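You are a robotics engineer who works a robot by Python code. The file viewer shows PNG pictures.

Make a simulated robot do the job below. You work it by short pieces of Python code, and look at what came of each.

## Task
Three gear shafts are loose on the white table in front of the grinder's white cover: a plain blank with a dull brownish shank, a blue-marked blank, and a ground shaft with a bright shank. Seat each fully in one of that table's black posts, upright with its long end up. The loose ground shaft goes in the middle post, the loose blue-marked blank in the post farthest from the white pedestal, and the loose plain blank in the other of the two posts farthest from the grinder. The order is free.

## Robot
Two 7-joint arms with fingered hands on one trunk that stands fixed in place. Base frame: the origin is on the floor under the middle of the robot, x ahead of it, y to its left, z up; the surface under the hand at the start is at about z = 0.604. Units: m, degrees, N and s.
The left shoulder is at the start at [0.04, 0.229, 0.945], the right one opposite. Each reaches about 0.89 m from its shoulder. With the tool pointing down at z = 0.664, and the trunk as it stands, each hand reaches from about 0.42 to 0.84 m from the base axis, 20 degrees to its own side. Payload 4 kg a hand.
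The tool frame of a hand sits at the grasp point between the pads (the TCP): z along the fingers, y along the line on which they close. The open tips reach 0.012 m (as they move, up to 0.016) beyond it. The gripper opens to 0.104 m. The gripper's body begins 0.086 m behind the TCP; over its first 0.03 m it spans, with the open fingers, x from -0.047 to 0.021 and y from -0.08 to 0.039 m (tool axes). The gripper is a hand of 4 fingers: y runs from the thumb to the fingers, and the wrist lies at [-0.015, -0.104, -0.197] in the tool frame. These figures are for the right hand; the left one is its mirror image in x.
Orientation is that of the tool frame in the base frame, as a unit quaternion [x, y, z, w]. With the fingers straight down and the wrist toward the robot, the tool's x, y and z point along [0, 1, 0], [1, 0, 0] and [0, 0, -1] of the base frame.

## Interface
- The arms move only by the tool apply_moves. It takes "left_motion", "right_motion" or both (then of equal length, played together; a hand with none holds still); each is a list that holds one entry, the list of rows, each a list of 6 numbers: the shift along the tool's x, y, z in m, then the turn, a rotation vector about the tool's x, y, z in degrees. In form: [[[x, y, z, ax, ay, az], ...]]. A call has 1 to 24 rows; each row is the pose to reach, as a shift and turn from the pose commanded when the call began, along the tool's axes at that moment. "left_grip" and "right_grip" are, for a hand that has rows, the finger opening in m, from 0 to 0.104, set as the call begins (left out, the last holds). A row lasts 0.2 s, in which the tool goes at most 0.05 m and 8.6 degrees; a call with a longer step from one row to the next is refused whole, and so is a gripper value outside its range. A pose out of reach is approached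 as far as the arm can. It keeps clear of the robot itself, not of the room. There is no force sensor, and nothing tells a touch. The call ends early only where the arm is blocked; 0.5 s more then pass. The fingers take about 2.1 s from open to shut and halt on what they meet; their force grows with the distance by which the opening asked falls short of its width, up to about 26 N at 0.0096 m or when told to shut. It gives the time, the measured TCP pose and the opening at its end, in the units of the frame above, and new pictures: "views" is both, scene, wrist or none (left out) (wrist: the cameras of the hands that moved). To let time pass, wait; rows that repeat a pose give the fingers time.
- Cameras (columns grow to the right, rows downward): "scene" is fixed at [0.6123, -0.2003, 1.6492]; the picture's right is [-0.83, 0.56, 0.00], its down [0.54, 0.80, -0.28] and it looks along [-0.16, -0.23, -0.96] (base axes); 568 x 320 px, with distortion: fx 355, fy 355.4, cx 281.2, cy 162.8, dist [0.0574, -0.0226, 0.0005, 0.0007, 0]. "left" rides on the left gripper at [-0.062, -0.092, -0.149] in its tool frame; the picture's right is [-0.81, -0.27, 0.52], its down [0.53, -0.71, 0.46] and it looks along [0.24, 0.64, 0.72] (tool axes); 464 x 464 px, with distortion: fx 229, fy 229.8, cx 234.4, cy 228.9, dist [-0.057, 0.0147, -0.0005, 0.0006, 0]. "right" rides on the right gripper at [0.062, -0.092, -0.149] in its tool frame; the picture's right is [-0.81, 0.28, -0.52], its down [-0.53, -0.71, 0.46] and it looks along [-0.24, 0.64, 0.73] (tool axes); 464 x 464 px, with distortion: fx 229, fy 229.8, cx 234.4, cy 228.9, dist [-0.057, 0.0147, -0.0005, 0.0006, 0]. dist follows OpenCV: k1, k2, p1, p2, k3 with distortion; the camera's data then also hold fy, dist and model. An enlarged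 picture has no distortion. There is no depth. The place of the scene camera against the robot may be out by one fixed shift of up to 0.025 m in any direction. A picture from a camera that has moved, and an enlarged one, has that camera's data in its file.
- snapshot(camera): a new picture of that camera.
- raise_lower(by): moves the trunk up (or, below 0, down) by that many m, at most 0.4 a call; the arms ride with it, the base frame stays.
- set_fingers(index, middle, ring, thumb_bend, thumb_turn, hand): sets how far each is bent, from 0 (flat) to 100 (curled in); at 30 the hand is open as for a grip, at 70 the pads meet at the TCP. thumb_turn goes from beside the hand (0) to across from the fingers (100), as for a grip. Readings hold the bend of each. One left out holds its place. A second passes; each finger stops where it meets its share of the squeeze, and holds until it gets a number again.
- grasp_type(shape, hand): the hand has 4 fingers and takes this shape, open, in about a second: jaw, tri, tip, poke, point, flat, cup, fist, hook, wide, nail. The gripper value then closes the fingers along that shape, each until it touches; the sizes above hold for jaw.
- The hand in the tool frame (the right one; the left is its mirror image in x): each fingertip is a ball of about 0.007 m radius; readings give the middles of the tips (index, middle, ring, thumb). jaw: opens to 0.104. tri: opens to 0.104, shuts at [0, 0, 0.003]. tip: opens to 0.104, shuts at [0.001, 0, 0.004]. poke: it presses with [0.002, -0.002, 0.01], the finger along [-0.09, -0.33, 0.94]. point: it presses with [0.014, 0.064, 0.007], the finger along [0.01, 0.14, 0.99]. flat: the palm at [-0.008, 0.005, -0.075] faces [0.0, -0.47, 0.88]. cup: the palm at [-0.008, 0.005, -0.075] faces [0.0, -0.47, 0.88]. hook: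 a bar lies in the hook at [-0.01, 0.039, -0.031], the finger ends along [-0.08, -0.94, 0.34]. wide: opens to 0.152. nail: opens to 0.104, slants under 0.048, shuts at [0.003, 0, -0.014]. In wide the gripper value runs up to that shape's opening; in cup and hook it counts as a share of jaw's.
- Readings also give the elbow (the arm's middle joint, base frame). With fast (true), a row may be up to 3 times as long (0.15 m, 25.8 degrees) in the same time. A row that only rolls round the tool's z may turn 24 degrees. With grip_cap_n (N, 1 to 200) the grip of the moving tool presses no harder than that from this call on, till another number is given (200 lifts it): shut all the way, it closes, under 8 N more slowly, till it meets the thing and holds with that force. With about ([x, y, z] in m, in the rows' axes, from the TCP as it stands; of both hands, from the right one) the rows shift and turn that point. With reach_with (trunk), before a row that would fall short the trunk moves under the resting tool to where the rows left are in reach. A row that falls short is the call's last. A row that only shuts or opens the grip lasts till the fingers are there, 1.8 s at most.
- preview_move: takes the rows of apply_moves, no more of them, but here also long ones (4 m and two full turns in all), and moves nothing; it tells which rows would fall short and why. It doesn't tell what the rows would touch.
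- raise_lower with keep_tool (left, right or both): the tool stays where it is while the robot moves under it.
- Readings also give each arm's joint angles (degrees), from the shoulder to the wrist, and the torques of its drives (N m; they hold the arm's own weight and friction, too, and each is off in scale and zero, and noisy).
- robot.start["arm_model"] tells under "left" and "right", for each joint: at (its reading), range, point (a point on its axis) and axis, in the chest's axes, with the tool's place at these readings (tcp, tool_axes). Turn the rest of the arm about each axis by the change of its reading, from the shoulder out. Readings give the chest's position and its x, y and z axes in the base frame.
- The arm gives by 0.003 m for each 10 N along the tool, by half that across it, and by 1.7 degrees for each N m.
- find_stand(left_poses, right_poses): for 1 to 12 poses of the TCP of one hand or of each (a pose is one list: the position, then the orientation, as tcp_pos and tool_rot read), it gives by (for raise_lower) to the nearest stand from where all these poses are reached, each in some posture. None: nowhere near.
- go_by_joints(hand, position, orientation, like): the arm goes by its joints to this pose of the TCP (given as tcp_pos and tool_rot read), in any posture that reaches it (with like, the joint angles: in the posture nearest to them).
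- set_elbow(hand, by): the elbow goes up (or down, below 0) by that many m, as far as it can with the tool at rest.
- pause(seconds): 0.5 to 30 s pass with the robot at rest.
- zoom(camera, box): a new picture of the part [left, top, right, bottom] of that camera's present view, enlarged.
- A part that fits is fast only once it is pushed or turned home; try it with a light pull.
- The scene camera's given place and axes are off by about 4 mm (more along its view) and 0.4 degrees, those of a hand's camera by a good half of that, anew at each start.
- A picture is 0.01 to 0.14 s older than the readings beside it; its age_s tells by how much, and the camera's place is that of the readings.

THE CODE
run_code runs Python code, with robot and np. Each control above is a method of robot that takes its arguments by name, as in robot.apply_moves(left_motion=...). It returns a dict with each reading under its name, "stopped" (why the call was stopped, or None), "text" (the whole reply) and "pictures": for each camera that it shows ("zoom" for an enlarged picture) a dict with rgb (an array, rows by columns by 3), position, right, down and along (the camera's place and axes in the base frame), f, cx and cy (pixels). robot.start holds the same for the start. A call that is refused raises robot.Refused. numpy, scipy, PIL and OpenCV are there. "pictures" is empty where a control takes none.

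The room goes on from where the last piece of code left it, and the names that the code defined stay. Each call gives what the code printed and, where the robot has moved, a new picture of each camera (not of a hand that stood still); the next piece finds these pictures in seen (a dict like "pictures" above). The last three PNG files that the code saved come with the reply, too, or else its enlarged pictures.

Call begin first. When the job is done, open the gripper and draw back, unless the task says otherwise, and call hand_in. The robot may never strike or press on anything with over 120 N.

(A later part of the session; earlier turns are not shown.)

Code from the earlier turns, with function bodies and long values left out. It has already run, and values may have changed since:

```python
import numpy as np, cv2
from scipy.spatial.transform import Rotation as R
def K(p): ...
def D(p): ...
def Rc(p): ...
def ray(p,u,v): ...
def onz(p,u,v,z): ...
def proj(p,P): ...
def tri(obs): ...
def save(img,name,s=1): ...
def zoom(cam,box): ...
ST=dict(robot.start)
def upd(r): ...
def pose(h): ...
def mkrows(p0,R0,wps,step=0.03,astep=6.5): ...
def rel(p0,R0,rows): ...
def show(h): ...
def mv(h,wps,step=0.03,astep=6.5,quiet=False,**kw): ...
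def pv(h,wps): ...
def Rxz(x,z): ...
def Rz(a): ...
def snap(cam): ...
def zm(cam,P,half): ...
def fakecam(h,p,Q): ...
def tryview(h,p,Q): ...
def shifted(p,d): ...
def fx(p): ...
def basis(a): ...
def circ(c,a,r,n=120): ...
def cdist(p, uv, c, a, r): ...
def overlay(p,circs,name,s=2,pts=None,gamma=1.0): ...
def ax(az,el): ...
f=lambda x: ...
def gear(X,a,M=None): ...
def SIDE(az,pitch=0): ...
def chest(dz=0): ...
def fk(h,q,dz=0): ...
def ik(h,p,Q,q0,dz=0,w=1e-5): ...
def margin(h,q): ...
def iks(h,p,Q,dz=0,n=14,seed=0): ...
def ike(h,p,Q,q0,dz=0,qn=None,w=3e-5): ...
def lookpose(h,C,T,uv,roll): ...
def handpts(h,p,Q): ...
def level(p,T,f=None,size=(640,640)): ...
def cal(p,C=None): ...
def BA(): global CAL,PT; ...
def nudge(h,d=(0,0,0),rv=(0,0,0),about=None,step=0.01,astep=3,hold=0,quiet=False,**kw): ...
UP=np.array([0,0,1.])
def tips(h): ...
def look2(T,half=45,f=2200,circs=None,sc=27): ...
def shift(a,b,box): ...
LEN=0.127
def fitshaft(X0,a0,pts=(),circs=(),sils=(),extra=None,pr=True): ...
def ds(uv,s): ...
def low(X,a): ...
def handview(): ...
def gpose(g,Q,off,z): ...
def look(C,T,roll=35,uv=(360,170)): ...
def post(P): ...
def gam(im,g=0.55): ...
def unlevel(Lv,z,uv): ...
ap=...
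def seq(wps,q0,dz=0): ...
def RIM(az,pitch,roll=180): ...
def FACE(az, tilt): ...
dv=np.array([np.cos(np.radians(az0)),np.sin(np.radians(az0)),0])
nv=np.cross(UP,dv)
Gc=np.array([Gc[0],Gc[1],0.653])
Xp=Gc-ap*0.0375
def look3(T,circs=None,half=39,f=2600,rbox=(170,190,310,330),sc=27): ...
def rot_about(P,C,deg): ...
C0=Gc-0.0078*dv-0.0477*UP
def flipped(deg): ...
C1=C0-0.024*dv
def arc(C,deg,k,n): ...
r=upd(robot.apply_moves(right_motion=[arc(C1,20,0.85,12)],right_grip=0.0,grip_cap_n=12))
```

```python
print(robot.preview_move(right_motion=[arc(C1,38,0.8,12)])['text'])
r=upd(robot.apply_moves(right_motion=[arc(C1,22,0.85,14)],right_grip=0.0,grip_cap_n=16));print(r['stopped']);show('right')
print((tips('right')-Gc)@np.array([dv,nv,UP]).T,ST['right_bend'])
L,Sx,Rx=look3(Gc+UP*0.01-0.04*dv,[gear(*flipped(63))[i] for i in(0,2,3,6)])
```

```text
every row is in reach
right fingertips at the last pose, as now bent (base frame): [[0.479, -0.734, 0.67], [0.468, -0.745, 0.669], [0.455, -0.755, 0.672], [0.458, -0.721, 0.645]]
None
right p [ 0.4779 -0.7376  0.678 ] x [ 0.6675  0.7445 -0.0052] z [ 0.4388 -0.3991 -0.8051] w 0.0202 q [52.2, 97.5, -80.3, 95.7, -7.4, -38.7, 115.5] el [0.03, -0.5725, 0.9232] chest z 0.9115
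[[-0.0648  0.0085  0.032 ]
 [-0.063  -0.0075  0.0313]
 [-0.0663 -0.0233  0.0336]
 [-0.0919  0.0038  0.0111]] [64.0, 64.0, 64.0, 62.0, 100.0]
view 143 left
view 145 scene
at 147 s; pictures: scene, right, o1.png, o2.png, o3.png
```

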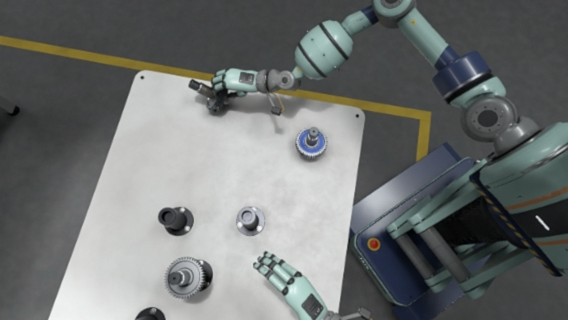

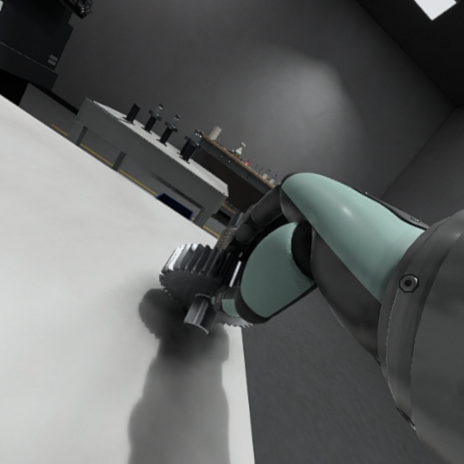

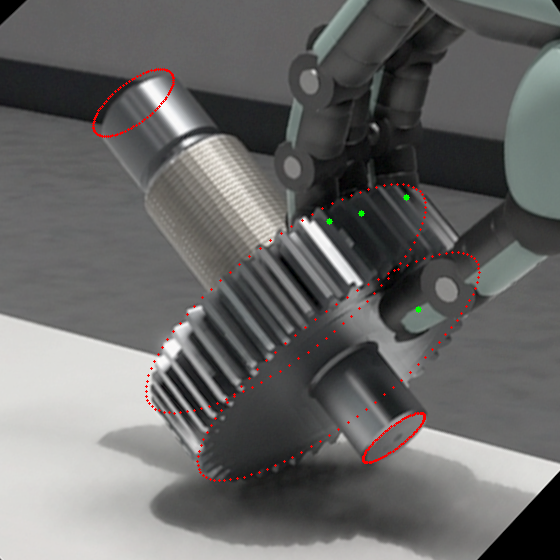

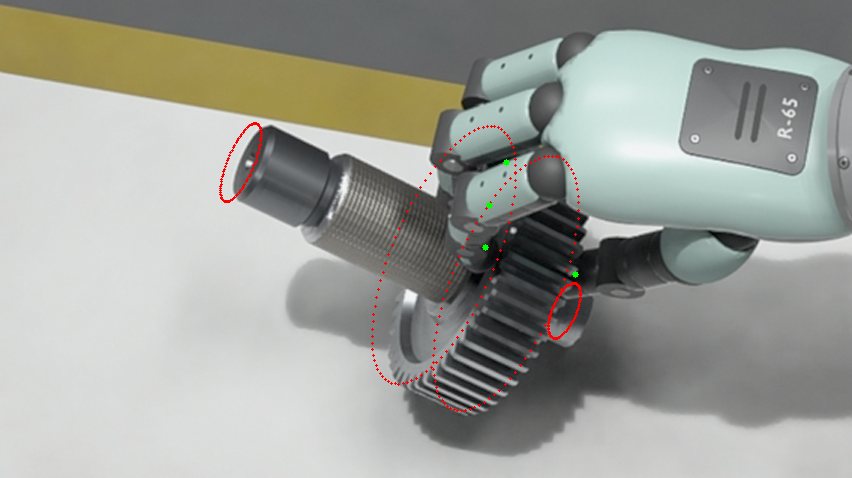

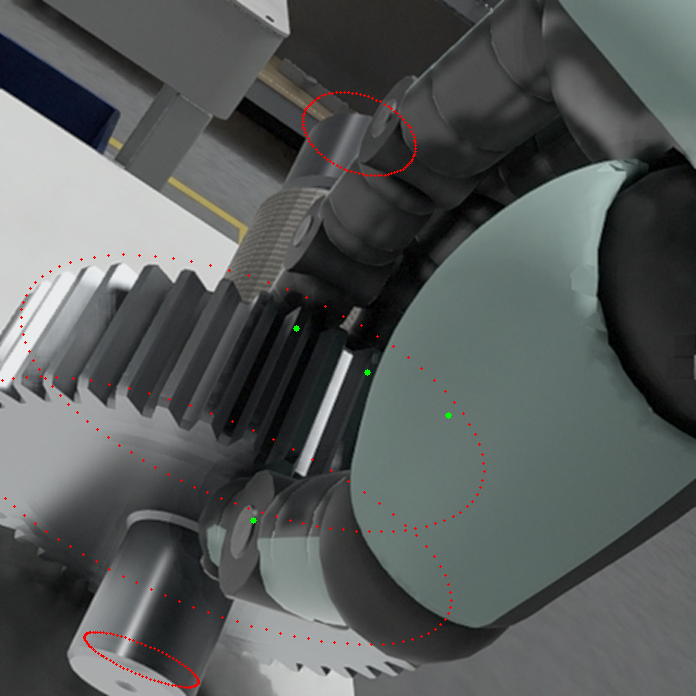

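```python
r=upd(robot.apply_moves(right_motion=[arc(C1-0.004*dv,16,0.9,12)]));print(r['stopped']);show('right')
print((tips('right')-Gc)@np.array([dv,nv,UP]).T,ST['right_bend'],ST['right_joint torques'])
X_,a_=flipped(78);X_=X_-0.004*dv
L,Sx,Rx=look3(Gc+UP*0.01-0.05*dv,[gear(X_,a_)[i] for i in(0,2,3,6)])
```

```text
None
right p [ 0.4635 -0.7247  0.661 ] x [ 0.6718  0.7407 -0.0045] z [ 0.57   -0.5209 -0.6354] w 0.0195 q [48.2, 95.3, -88.2, 98.1, -32.7, -56.3, 138.9] el [0.0388, -0.5767, 0.9142] chest z 0.9115
[[-0.0858  0.0088  0.0185]
 [-0.0845 -0.007   0.0175]
 [-0.0878 -0.0245  0.0208]
 [-0.1074  0.0037 -0.0087]] [64.0, 63.0, 64.0, 62.0, 100.0] [5.41, 10.2, 4.67, -0.35, -0.07, -0.57, -0.13]
view 147 left
view 149 scene
at 150 s; pictures: scene, right, o1.png, o2.png, o3.png
```

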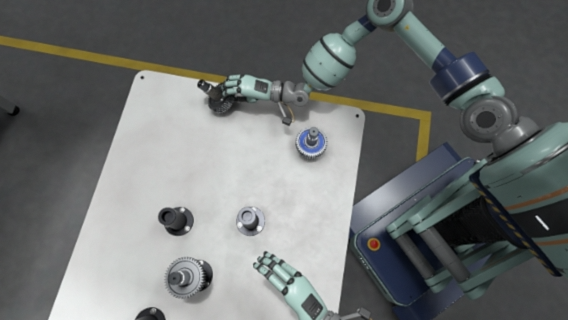

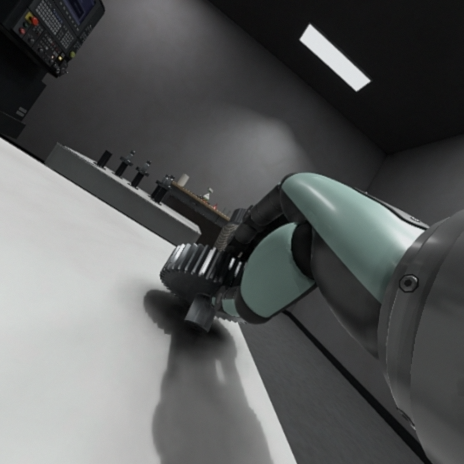

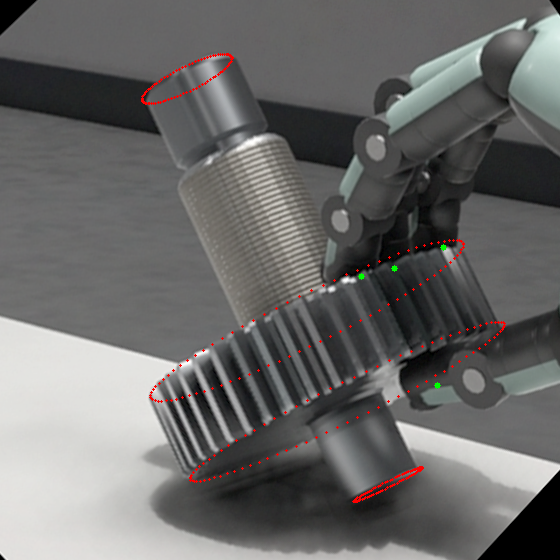

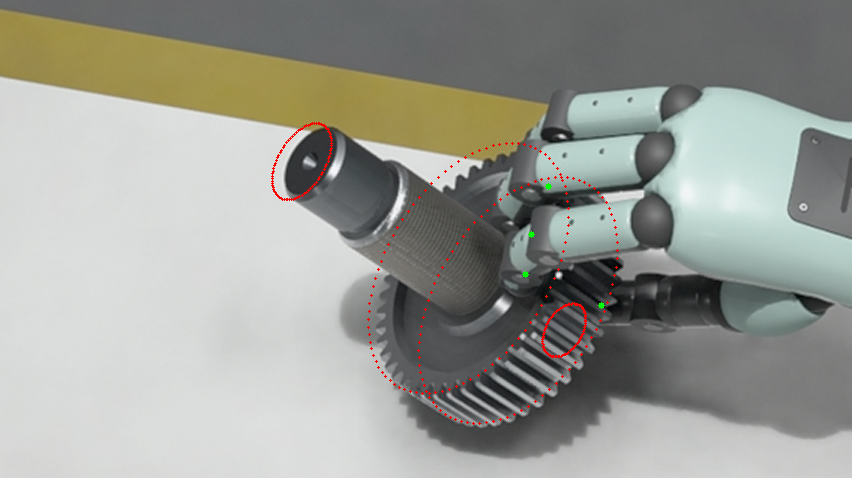

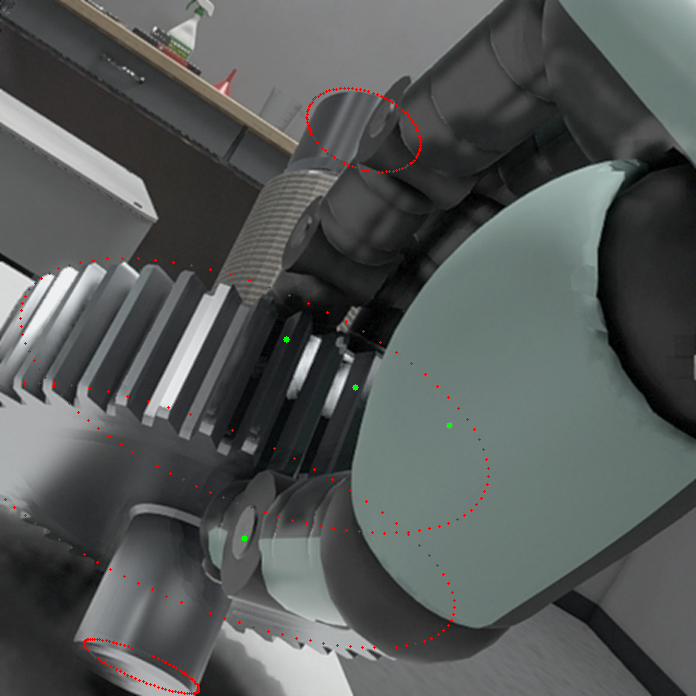

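```python
r=upd(robot.apply_moves(right_motion=[arc(C1-0.005*dv,2.5,0.5,3)],right_grip=0.0,grip_cap_n=6));show('right')
nudge('right',hold=6,right_grip=0.034,grip_cap_n=200)
print((tips('right')-Gc)@np.array([dv,nv,UP]).T,ST['right_bend'],ST['right_joint torques'])
X_,a_=flipped(79);X_=X_-0.005*dv
L,Sx,Rx=look3(Gc+UP*0.01-0.05*dv,[gear(X_,a_)[i] for i in(0,2,3,6)])
```

```text
right p [ 0.4621 -0.7245  0.6609] x [ 0.6703  0.742  -0.0071] z [ 0.584  -0.5334 -0.6118] w 0.0208 q [47.6, 94.7, -88.9, 97.6, -34.8, -58.3, 140.8] el [0.0435, -0.5742, 0.9123] chest z 0.9115
right p [ 0.4626 -0.725   0.6575] x [ 0.6712  0.7413 -0.0058] z [ 0.5806 -0.5306 -0.6176] w 0.0322 q [47.6, 94.6, -89.0, 97.5, -34.6, -58.2, 140.7] el [0.0435, -0.5742, 0.9123] chest z 0.9115
[[-0.0808  0.0079  0.0213]
 [-0.0798 -0.0081  0.0216]
 [-0.0825 -0.0255  0.0238]
 [-0.1113  0.002  -0.0169]] [57.0, 56.0, 57.0, 58.0, 100.0] [6.49, 11.29, 5.61, -0.07, -0.47, -0.82, -0.19]
view 151 left
view 153 scene
at 153 s; pictures: scene, right, o1.png, o2.png, o3.png
```

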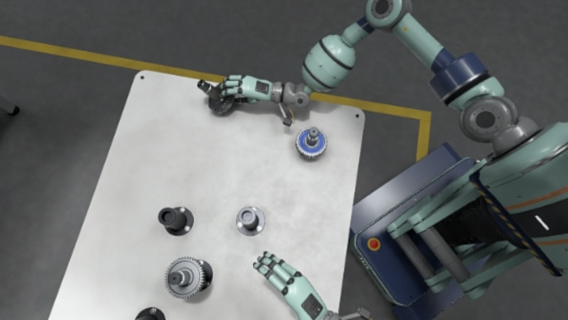

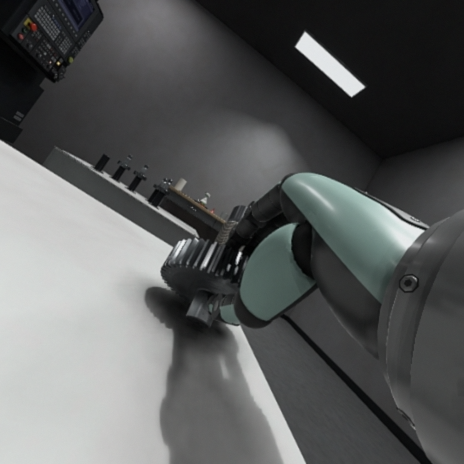

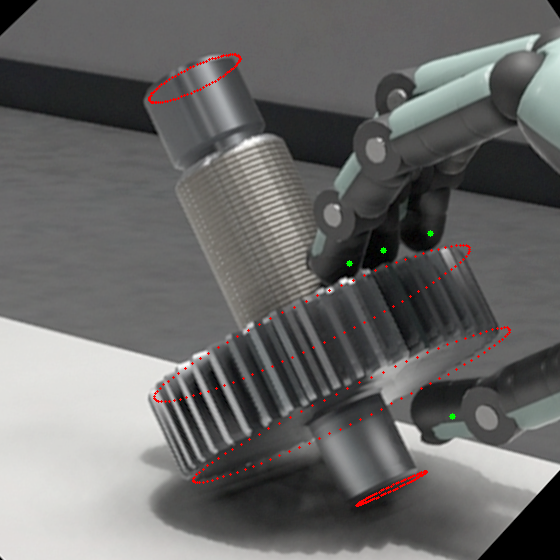

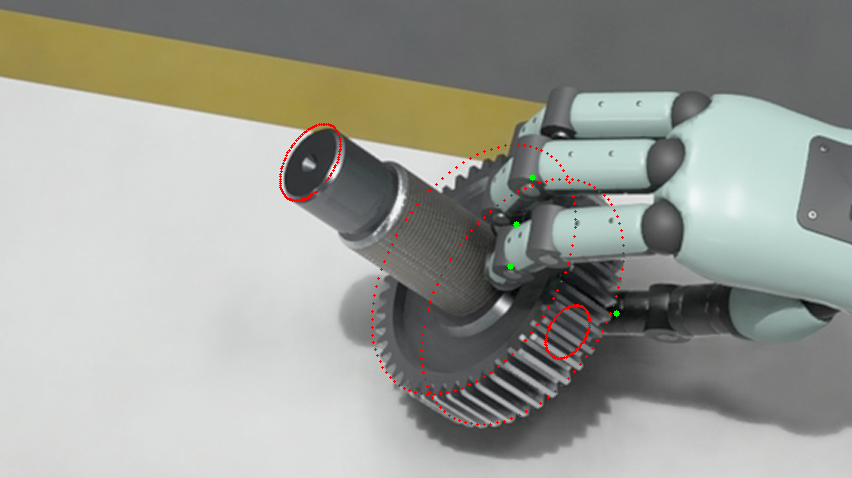

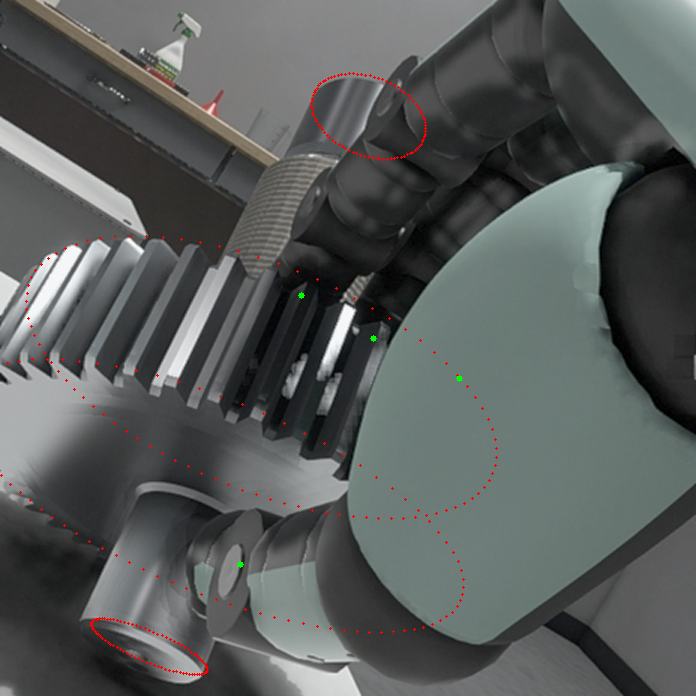

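```python
p,Q=pose('right');nudge('right',Q.apply([0,0.003,-0.003]),step=0.003,quiet=True)
nudge('right',Q.apply([0,0.0,-0.045]),step=0.005)
nudge('right',[-0.02,0.0,0.14],step=0.02)
T=Gc+UP*0.01-0.04*dv
L,Sx,Rx=look3(T,[gear(X_,a_)[i] for i in(0,2,3,6)],rbox=(150,290,290,430))
```

```text
right p [ 0.4353 -0.7013  0.6905] x [ 0.6712  0.7413 -0.0058] z [ 0.5806 -0.5306 -0.6176] w 0.0322 q [47.8, 101.4, -88.1, 108.3, -32.5, -61.0, 137.2] el [0.0145, -0.5757, 0.9396] chest z 0.9115
right p [ 0.4148 -0.7018  0.8303] x [ 0.6712  0.7413 -0.0058] z [ 0.5806 -0.5306 -0.6176] w 0.0322 q [53.0, 117.4, -74.3, 119.0, -15.0, -49.1, 121.2] el [-0.0589, -0.5474, 0.9935] chest z 0.908
view 155 left
view 157 scene
at 159 s; pictures: scene, right, o1.png, o2.png, o3.png
```

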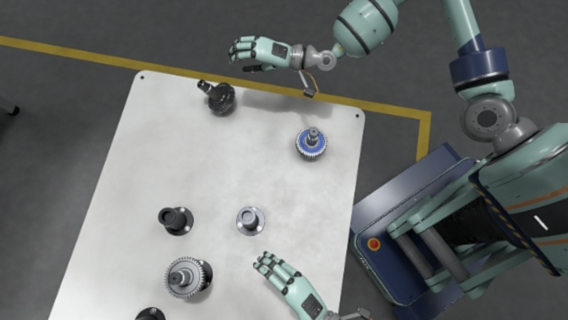

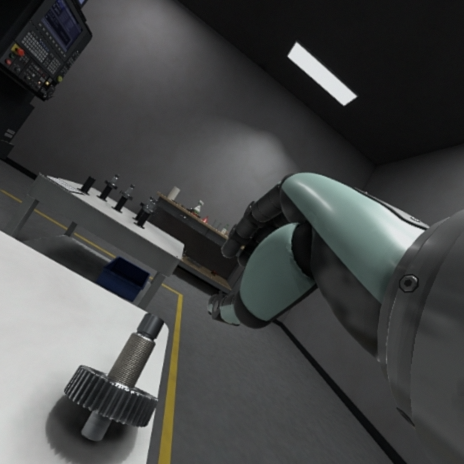

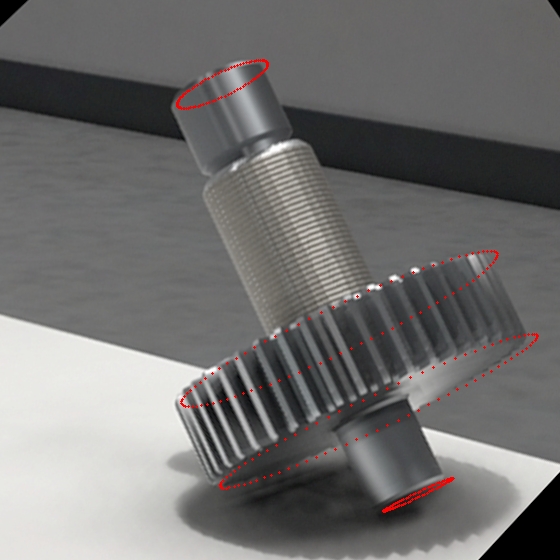

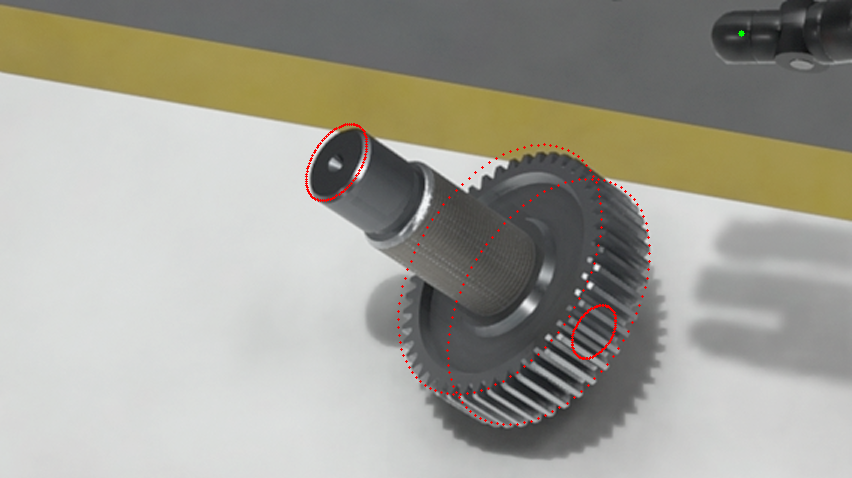

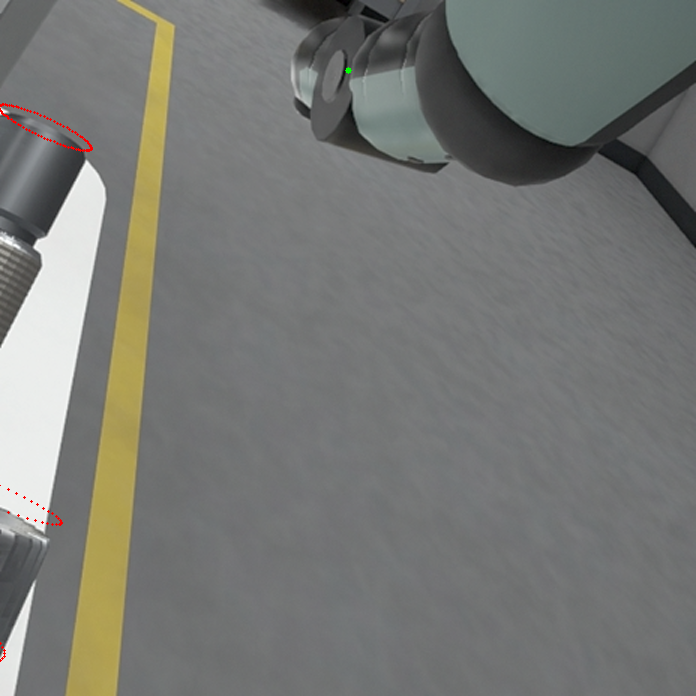

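```python
MOD=[(0,0.0105),(0.025,0.0105),(0.025,0.047),(0.05,0.047),(0.052,0.0162),(0.1,0.0162),(LEN,0.014)]
zr=cal(zm('right',X_+a_*0.06,70))
save(zr['rgb'],'o3.png',1.5)
Xt,at=fitshaft(X_,a_,pts=[(Sx,LEN,ds((335,162),1.5))],
  circs=[(Sx,0.05,0.047,ds([(404,345),(435,391),(478,391),(535,355),(584,292),(603,220),(580,163),(543,152),(495,168),(406,290)],1.5))],
  sils=[(L,0.0162,[(205,197),(262,325),(318,160),(370,275)]),(L,0.0105,[(340,440),(372,500),(412,410),(440,468)]),(L,0.014,[(172,110),(200,168),(268,72),(291,128)])],
  extra=lambda X,a:[(low(X,a)[0]-0.6045)*500,(low(X,a)[2]-0.6045)*500])
print(low(Xt,at))
overlay(L,[gear(Xt,at)[i] for i in(0,2,3,6)],'o1.png',s=1);overlay(zr,[gear(Xt,at)[i] for i in(0,2,3,5,6)],'o2.png',s=1.5)
def tiltR(a):
    c=np.cross(UP,a);return R.from_rotvec(c/np.linalg.norm(c)*np.arccos(a[2]))
def gp(X,a,az,off,s):
    Q=tiltR(a)*SIDE(az);return X+a*s-Q.apply([0,off[0],off[1]]),Q
for az in(10,25,40):
    print(az);seq([gp(Xt,at,az,(0,-0.04),0.2),gp(Xt,at,az,(0,-0.06),0.097),gpose([0.466,-0.73,0],SIDE(az),(0,-0.062),0.72),gpose([0.6,-0.62,0],SIDE(az),(0,-0.062),0.84),gpose(PT['P2'],SIDE(az),(0,-0.062),0.80)],[30,96,-87,95,-80,-58,-94],dz=0.04)
```

```text
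view 159 right
stub [ 0.468  -0.732   0.6077] axis [ 0.4094 -0.3941  0.8228] tilt 34.6 az -44 res [ 0.5  0.7 -0.4  0.2 -0.1 -0.3  1.   1.5  1.   0.3  0.1  0.2  0.2  0.9  0.3 -0.4  0.6 -0.3 -0.2 -0.1  0.5  0.2  0.5 -0.4 -1.4 -1.5]
[0.6018, 0.6223, 0.6016, 0.6222, 0.6413, 0.6808, 0.7043]
10
[ 0.586 -0.801  0.759] [ 57.  74. -57.  43. -79.  29. -99.] e 0.000 m 41 el [ 0.15 -0.55  0.9 ] wr [ 0.39 -0.75  0.86]
[ 0.562 -0.756  0.667] [ 40.  78. -61.  58. -88.  11. -78.] e 0.000 m 56 el [ 0.11 -0.56  0.88] wr [ 0.37 -0.71  0.77]
[ 0.527 -0.719  0.72 ] [  19.   84.  -57.   75.  -62.  -40. -109.] e 0.000 m 63 el [ 0.08 -0.57  0.9 ] wr [ 0.31 -0.65  0.7 ]
[ 0.661 -0.609  0.84 ] [  79.   76.  -98.   85.  -24.  -40. -151.] e 0.000 m 21 el [ 0.15 -0.56  0.92] wr [ 0.45 -0.54  0.82]
[ 0.848 -0.481  0.8  ] [  79.   34. -103.   37.  -20.  -35. -145.] e 0.000 m 27 el [ 0.33 -0.4   0.88] wr [ 0.64 -0.41  0.78]
25
[ 0.584 -0.792  0.764] [  63.   62.  -32.   13.  -70.   50. -140.] e 0.003 m 11 el [ 0.21 -0.53  0.89] wr [ 0.38 -0.79  0.85]
[ 0.559 -0.742  0.675] [  19.   61.    2.   45.  -78.   39. -127.] e 0.000 m 43 el [ 0.12 -0.53  0.8 ] wr [ 0.35 -0.75  0.76]
[ 0.522 -0.704  0.72 ] [  10.   34.   47.   67.  -87.   40. -166.] e 0.000 m 6 el [ 0.11 -0.44  0.68] wr [ 0.3  -0.69  0.71]
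[ 0.656 -0.594  0.84 ] [  20.   44.   13.   80. -128.   22. -104.] e 0.000 m 36 el [ 0.15 -0.47  0.73] wr [ 0.43 -0.58  0.82]
[ 0.843 -0.465  0.8  ] [  55.   24.   -7.   38. -127.    5. -123.] e 0.000 m 36 el [ 0.32 -0.37  0.79] wr [ 0.62 -0.45  0.78]
40
[ 0.58  -0.785  0.77 ] [  62.   62.  -32.   11.  -57.   58. -148.] e 0.030 m 9 el [ 0.2  -0.53  0.89] wr [ 0.36 -0.8   0.83]
[ 0.553 -0.731  0.684] [  44.   57.   -1.   13.  -71.   62. -156.] e 0.004 m 11 el [ 0.19 -0.52  0.84] wr [ 0.34 -0.78  0.74]
[ 0.513 -0.69   0.72 ] [  18.   37.   53.   56.  -90.   63. -171.] e 0.007 m 1 el [ 0.14 -0.45  0.71] wr [ 0.29 -0.73  0.71]
[ 0.647 -0.58   0.84 ] [  23.   47.   14.   72.  -86.   32. -144.] e 0.000 m 28 el [ 0.16 -0.49  0.75] wr [ 0.43 -0.63  0.82]
[ 0.834 -0.452  0.8  ] [  58.   24.    4.   32.  -90.   25. -171.] e 0.006 m 1 el [ 0.32 -0.37  0.81] wr [ 0.61 -0.49  0.79]
at 159 s; pictures: o3.png, o1.png, o2.png
```

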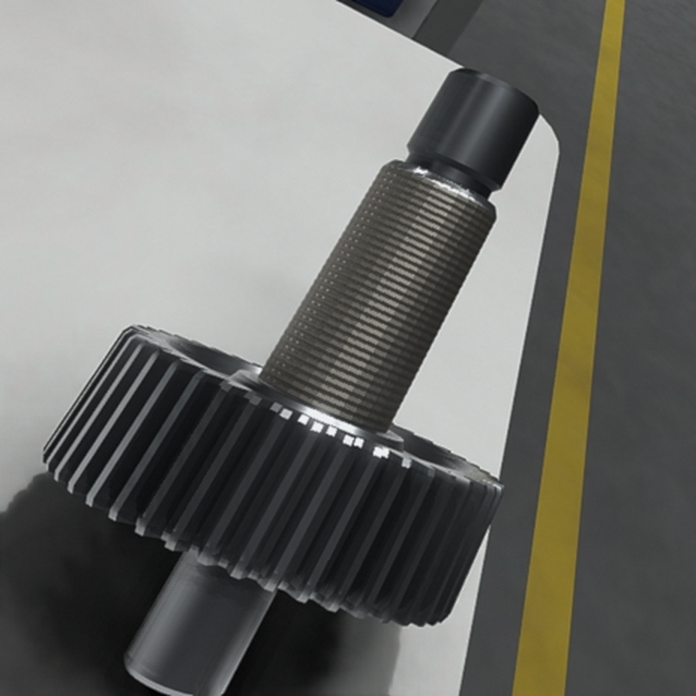

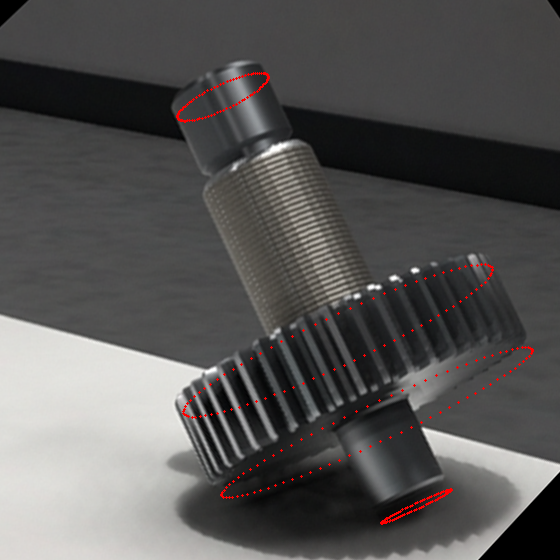

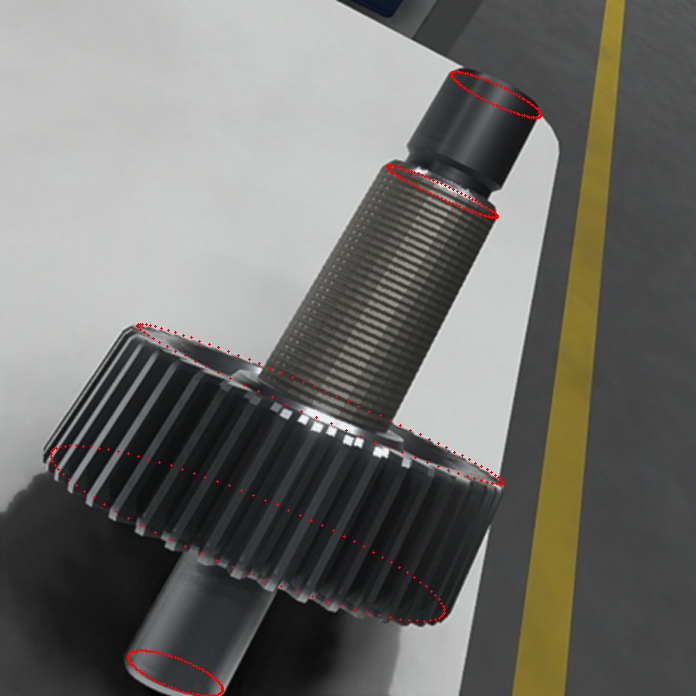

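```python
Xt,at=fitshaft(X_,a_,pts=[(Sx,LEN,ds((335,162),1.5))],
  circs=[(Sx,0.05,0.047,ds([(404,345),(435,391),(478,391),(535,355),(584,292),(603,220),(580,163),(543,152),(495,168),(406,290)],1.5))],
  sils=[(L,0.0162,[(205,197),(262,325),(318,160),(370,275)]),(L,0.0105,[(340,440),(372,500),(412,410),(440,468)]),(L,0.014,[(172,110),(200,168),(268,72),(291,128)]),
        (zr,0.0162,ds([(382,170),(262,370),(495,225),(391,428)],1.5)),(zr,0.0105,ds([(180,560),(127,652),(276,595),(226,688)],1.5))],
  extra=lambda X,a:[(low(X,a)[0]-0.6045)*1000]*6+[(low(X,a)[2]-0.6045)*1000]*6)
az1=np.degrees(np.arctan2(at[1],at[0]));dv=np.array([np.cos(np.radians(az1)),np.sin(np.radians(az1)),0]);nv=np.cross(UP,dv)
M0=Xt+at*0.105;T1=M0+UP*0.0035+0.0025*nv;print(az1,T1)
mv('right',[([0.45,-0.72,0.84],FACE(az1,20)),(T1+UP*0.11,FACE(az1,0))],right_grip=0.06)
mv('right',(T1+UP*0.04,FACE(az1,0)),step=0.012)
print((tips('right')-M0)@np.array([dv,nv,UP]).T)
L,Sx,Rx=look3(M0-UP*0.015,[gear(Xt,at)[i] for i in(0,2,3,6)],rbox=(150,210,290,350))
```

```text
stub [ 0.468  -0.7322  0.6101] axis [ 0.4168 -0.3783  0.8266] tilt 34.3 az -42 res [-0.1  1.2 -0.9  0.2 -0.1 -0.4  1.1  1.8  0.9 -0.6 -1.3 -0.8  0.4  1.4 -0.  -1.   1.4  0.5 -1.  -1.   0.5  0.4  0.3 -0.7 -0.9  0.1  1.8  1.2  0.5
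  0.7  0.7  0.3 -0.3 -0.3 -0.3 -0.3 -0.3 -0.3 -0.2 -0.2 -0.2 -0.2 -0.2 -0.2]
-42.230606542725475 [ 0.5135 -0.77    0.7004]
right p [ 0.5139 -0.7705  0.8088] x [0.6704 0.742  0.0043] z [-0.0006  0.0063 -1.    ] w 0.0592 q [-33.6, 115.2, 12.6, 52.3, 110.8, -49.2, 17.7] el [0.1484, -0.5372, 1.0214] chest z 0.9113
right p [ 0.5137 -0.7698  0.7406] x [0.6718 0.7408 0.0018] z [ 0.0018  0.0008 -1.    ] w 0.0592 q [-38.3, 113.3, 9.1, 56.7, 110.5, -39.8, 21.8] el [0.1539, -0.5424, 1.0036] chest z 0.913
[[ 0.0368  0.0088  0.0401]
 [ 0.0366 -0.0084  0.0398]
 [ 0.0368 -0.025   0.0439]
 [-0.0368  0.0028  0.0406]]
view 161 left
view 163 scene
at 163 s; pictures: scene, right, o1.png, o2.png, o3.png
```

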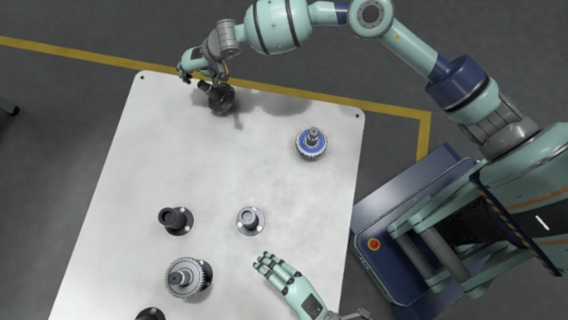

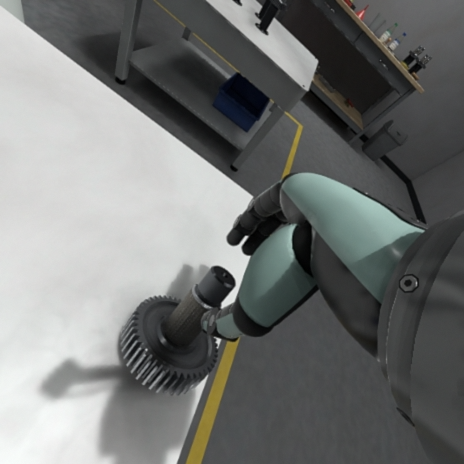

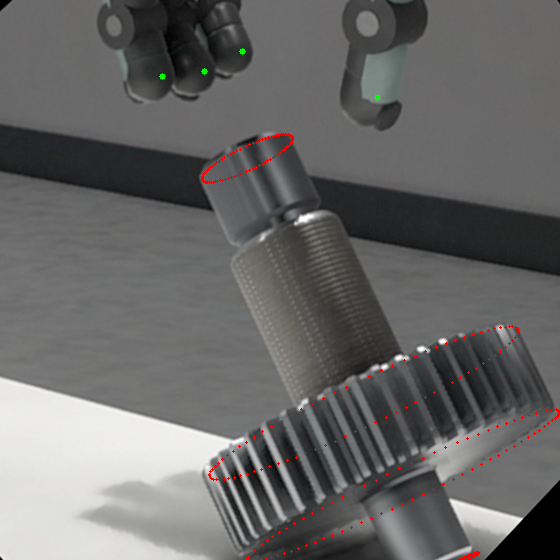

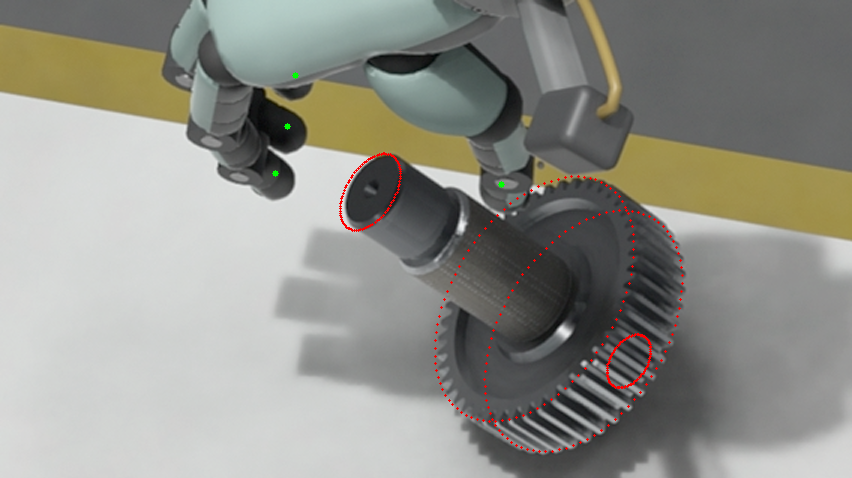

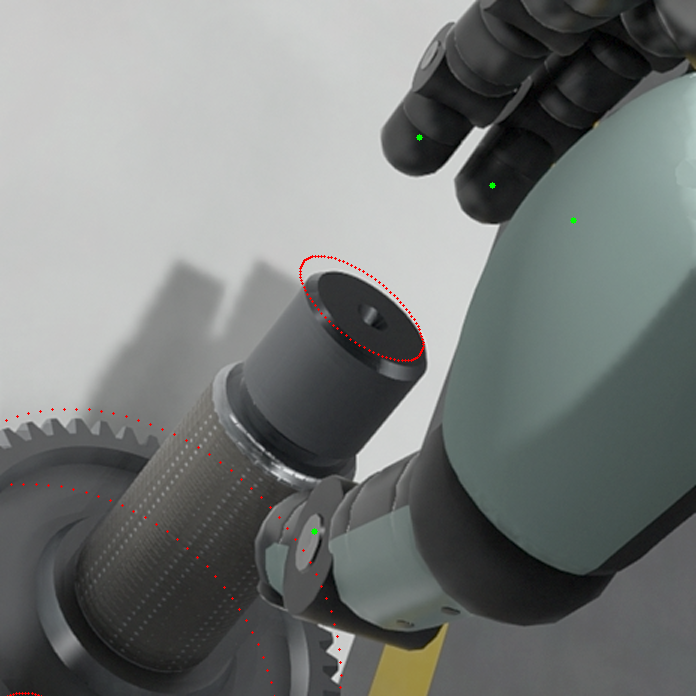

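```python
p,Q=pose('right');nudge('right',T1-0.0015*nv+0.001*dv-p,step=0.005)
nudge('right',hold=12,right_grip=0.0,grip_cap_n=5)
print((tips('right')-M0)@np.array([dv,nv,UP]).T,ST['right_bend'])
L,Sx,Rx=look3(M0-UP*0.025,[gear(Xt,at)[i] for i in(0,2,3,6)],rbox=(150,210,290,350))
```

```text
right p [ 0.5142 -0.7706  0.7011] x [0.6718 0.7408 0.0018] z [ 0.0018  0.0008 -1.    ] w 0.0592 q [-45.1, 112.5, 11.2, 56.0, 111.3, -35.2, 22.2] el [0.1552, -0.5424, 0.9874] chest z 0.913
right p [ 0.5142 -0.7703  0.7011] x [0.6718 0.7408 0.0016] z [-0.0016  0.0037 -1.    ] w 0.0283 q [-45.2, 112.5, 11.4, 55.9, 111.5, -35.4, 22.1] el [0.1598, -0.543, 0.9897] chest z 0.913
[[ 0.0185  0.0095  0.0002]
 [ 0.0192 -0.0082 -0.    ]
 [ 0.013  -0.0252  0.0035]
 [-0.029   0.0029  0.0007]] [61.0, 61.0, 67.0, 55.0, 100.0]
view 165 left
view 167 scene
at 168 s; pictures: scene, right, o1.png, o2.png, o3.png
```

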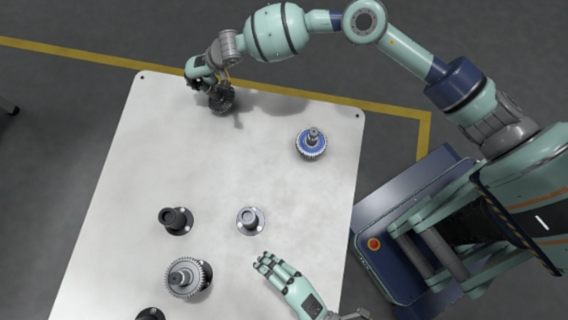

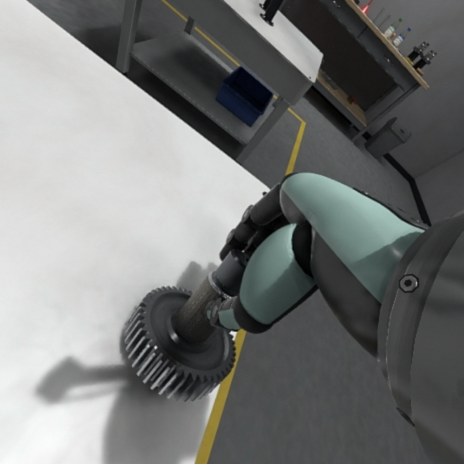

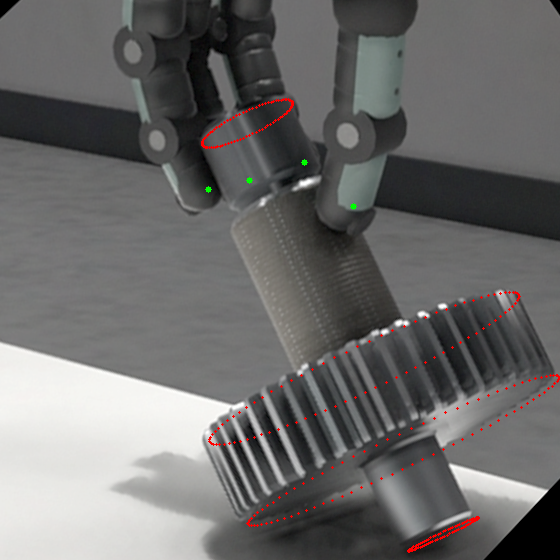

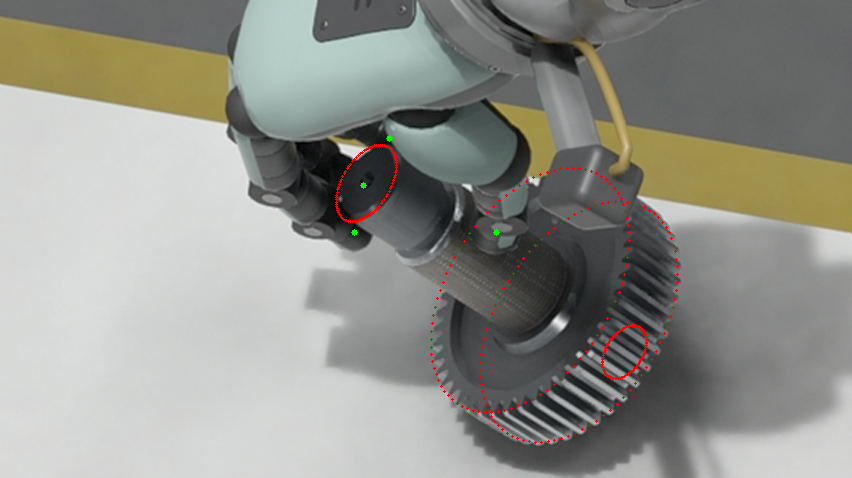

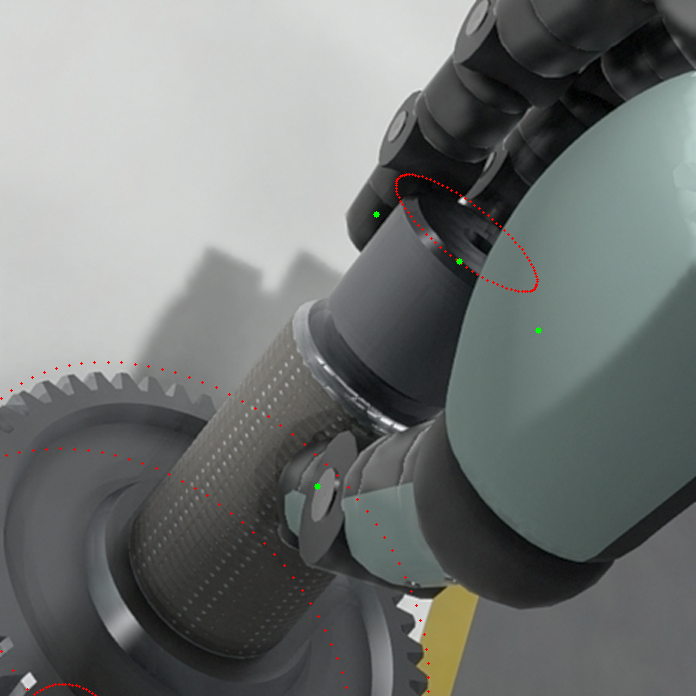

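```python
C2=Xt+0.0105*(at[2]*dv-np.sqrt(1-at[2]**2)*UP)
def arc2(Mc,deg,n,dz=0):
    p,Q=pose('right');return rel(p,Q,[(p+rot_about(Mc,C2,deg*i/n)-Mc+UP*dz*i/n,Q) for i in range(1,n+1)])
r=upd(robot.apply_moves(right_motion=[arc2(M0,20,16,0.002)],right_grip=0.0,grip_cap_n=6));print(r['stopped']);show('right')
print((tips('right')-M0)@np.array([dv,nv,UP]).T,ST['right_bend'])
def st(deg): X=rot_about(Xt,C2,deg);return X,rot_about(Xt+at,C2,deg)-X
L,Sx,Rx=look3(C2+UP*0.065+0.01*dv,[gear(*st(20))[i] for i in(0,2,3,6)],rbox=(150,210,290,350))
```

```text
None
right p [ 0.4885 -0.748   0.7138] x [ 0.6751  0.7378 -0.0026] z [-0.001  -0.0026 -1.    ] w 0.0232 q [-25.2, 110.9, -3.9, 69.4, 99.3, -36.2, 33.8] el [0.1187, -0.5514, 1.0108] chest z 0.913
[[-0.0193  0.0075  0.0133]
 [-0.0183 -0.0089  0.0126]
 [-0.0235 -0.0261  0.017 ]
 [-0.059   0.0007  0.014 ]] [65.0, 63.0, 69.0, 58.0, 100.0]
view 169 left
view 171 scene
at 172 s; pictures: scene, right, o1.png, o2.png, o3.png
```

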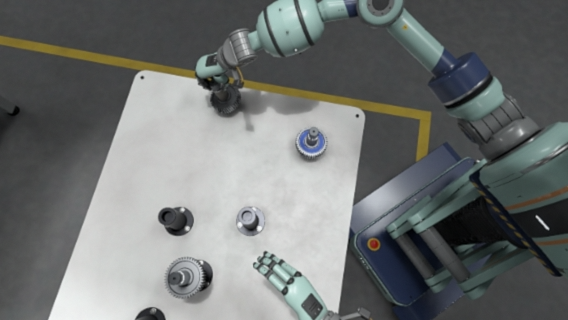

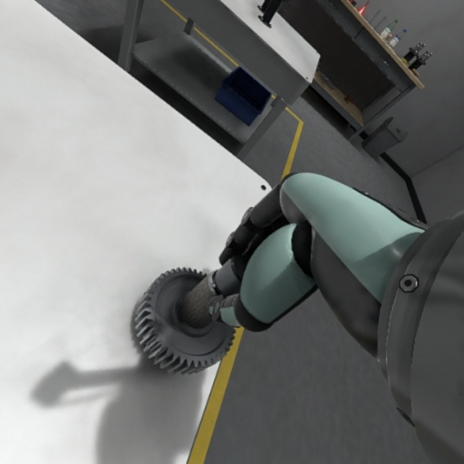

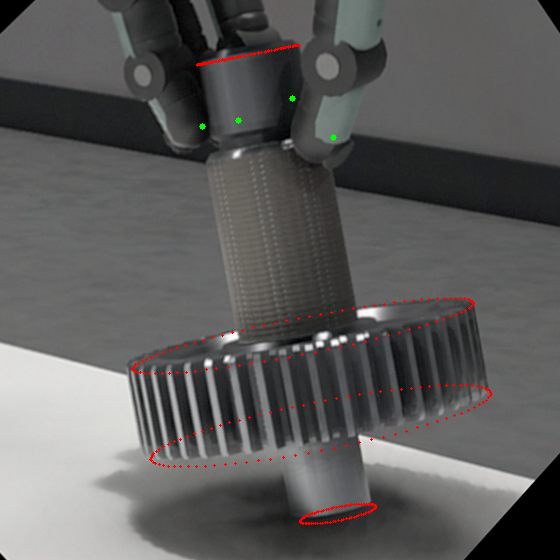

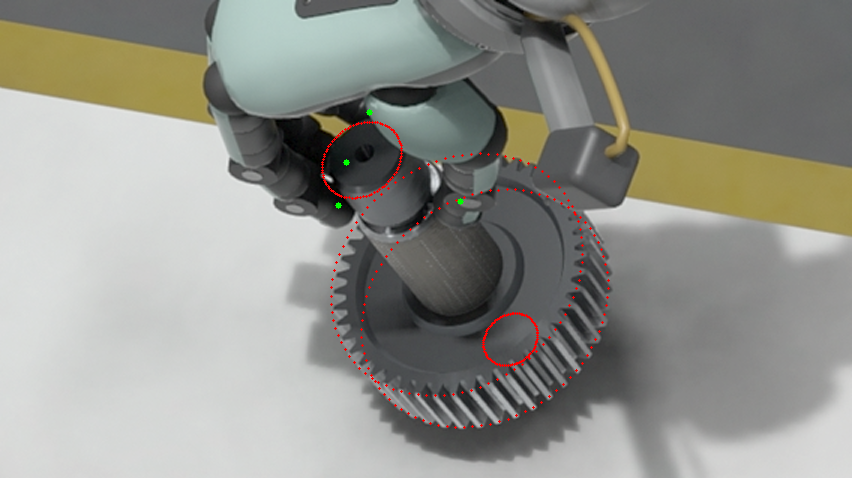

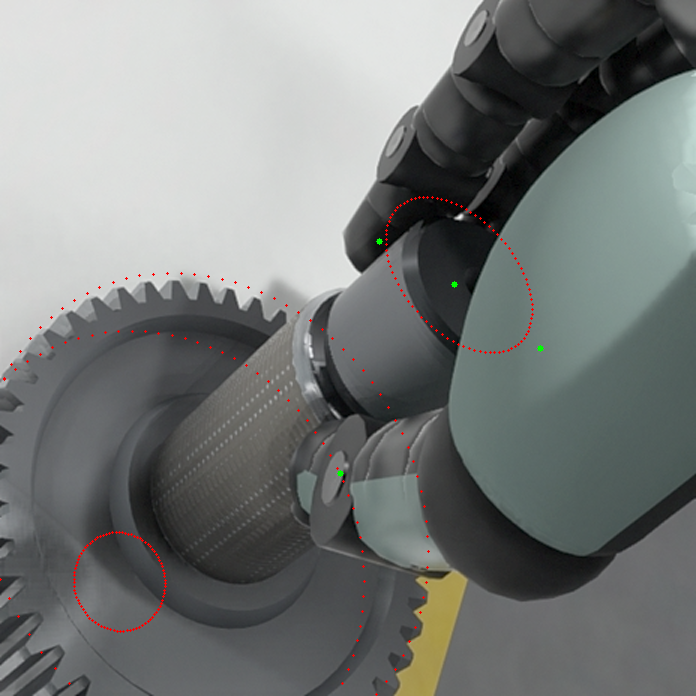

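```python
r=upd(robot.apply_moves(right_motion=[arc2(rot_about(M0,C2,20),13.3,14,0.0)]));print(r['stopped']);show('right')
nudge('right',0.0015*nv,quiet=True)
print((tips('right')-M0)@np.array([dv,nv,UP]).T,ST['right_bend'])
L,Sx,Rx=look3(C2+UP*0.065-0.01*dv,[gear(*st(34.3))[i] for i in(0,2,3,6)],rbox=(150,230,290,370))
```

```text
None
right p [ 0.4711 -0.7323  0.7155] x [ 0.6751  0.7378 -0.0024] z [ 0.0024 -0.0055 -1.    ] w 0.0182 q [-14.8, 112.5, -15.5, 77.5, 95.2, -34.0, 40.5] el [0.1003, -0.5494, 1.0255] chest z 0.9137
[[-0.0464  0.0086  0.0134]
 [-0.0451 -0.0081  0.0144]
 [-0.0495 -0.0248  0.0186]
 [-0.0816  0.0022  0.0145]] [67.0, 65.0, 70.0, 58.0, 100.0]
view 173 left
view 175 scene
at 176 s; pictures: scene, right, o1.png, o2.png, o3.png
```

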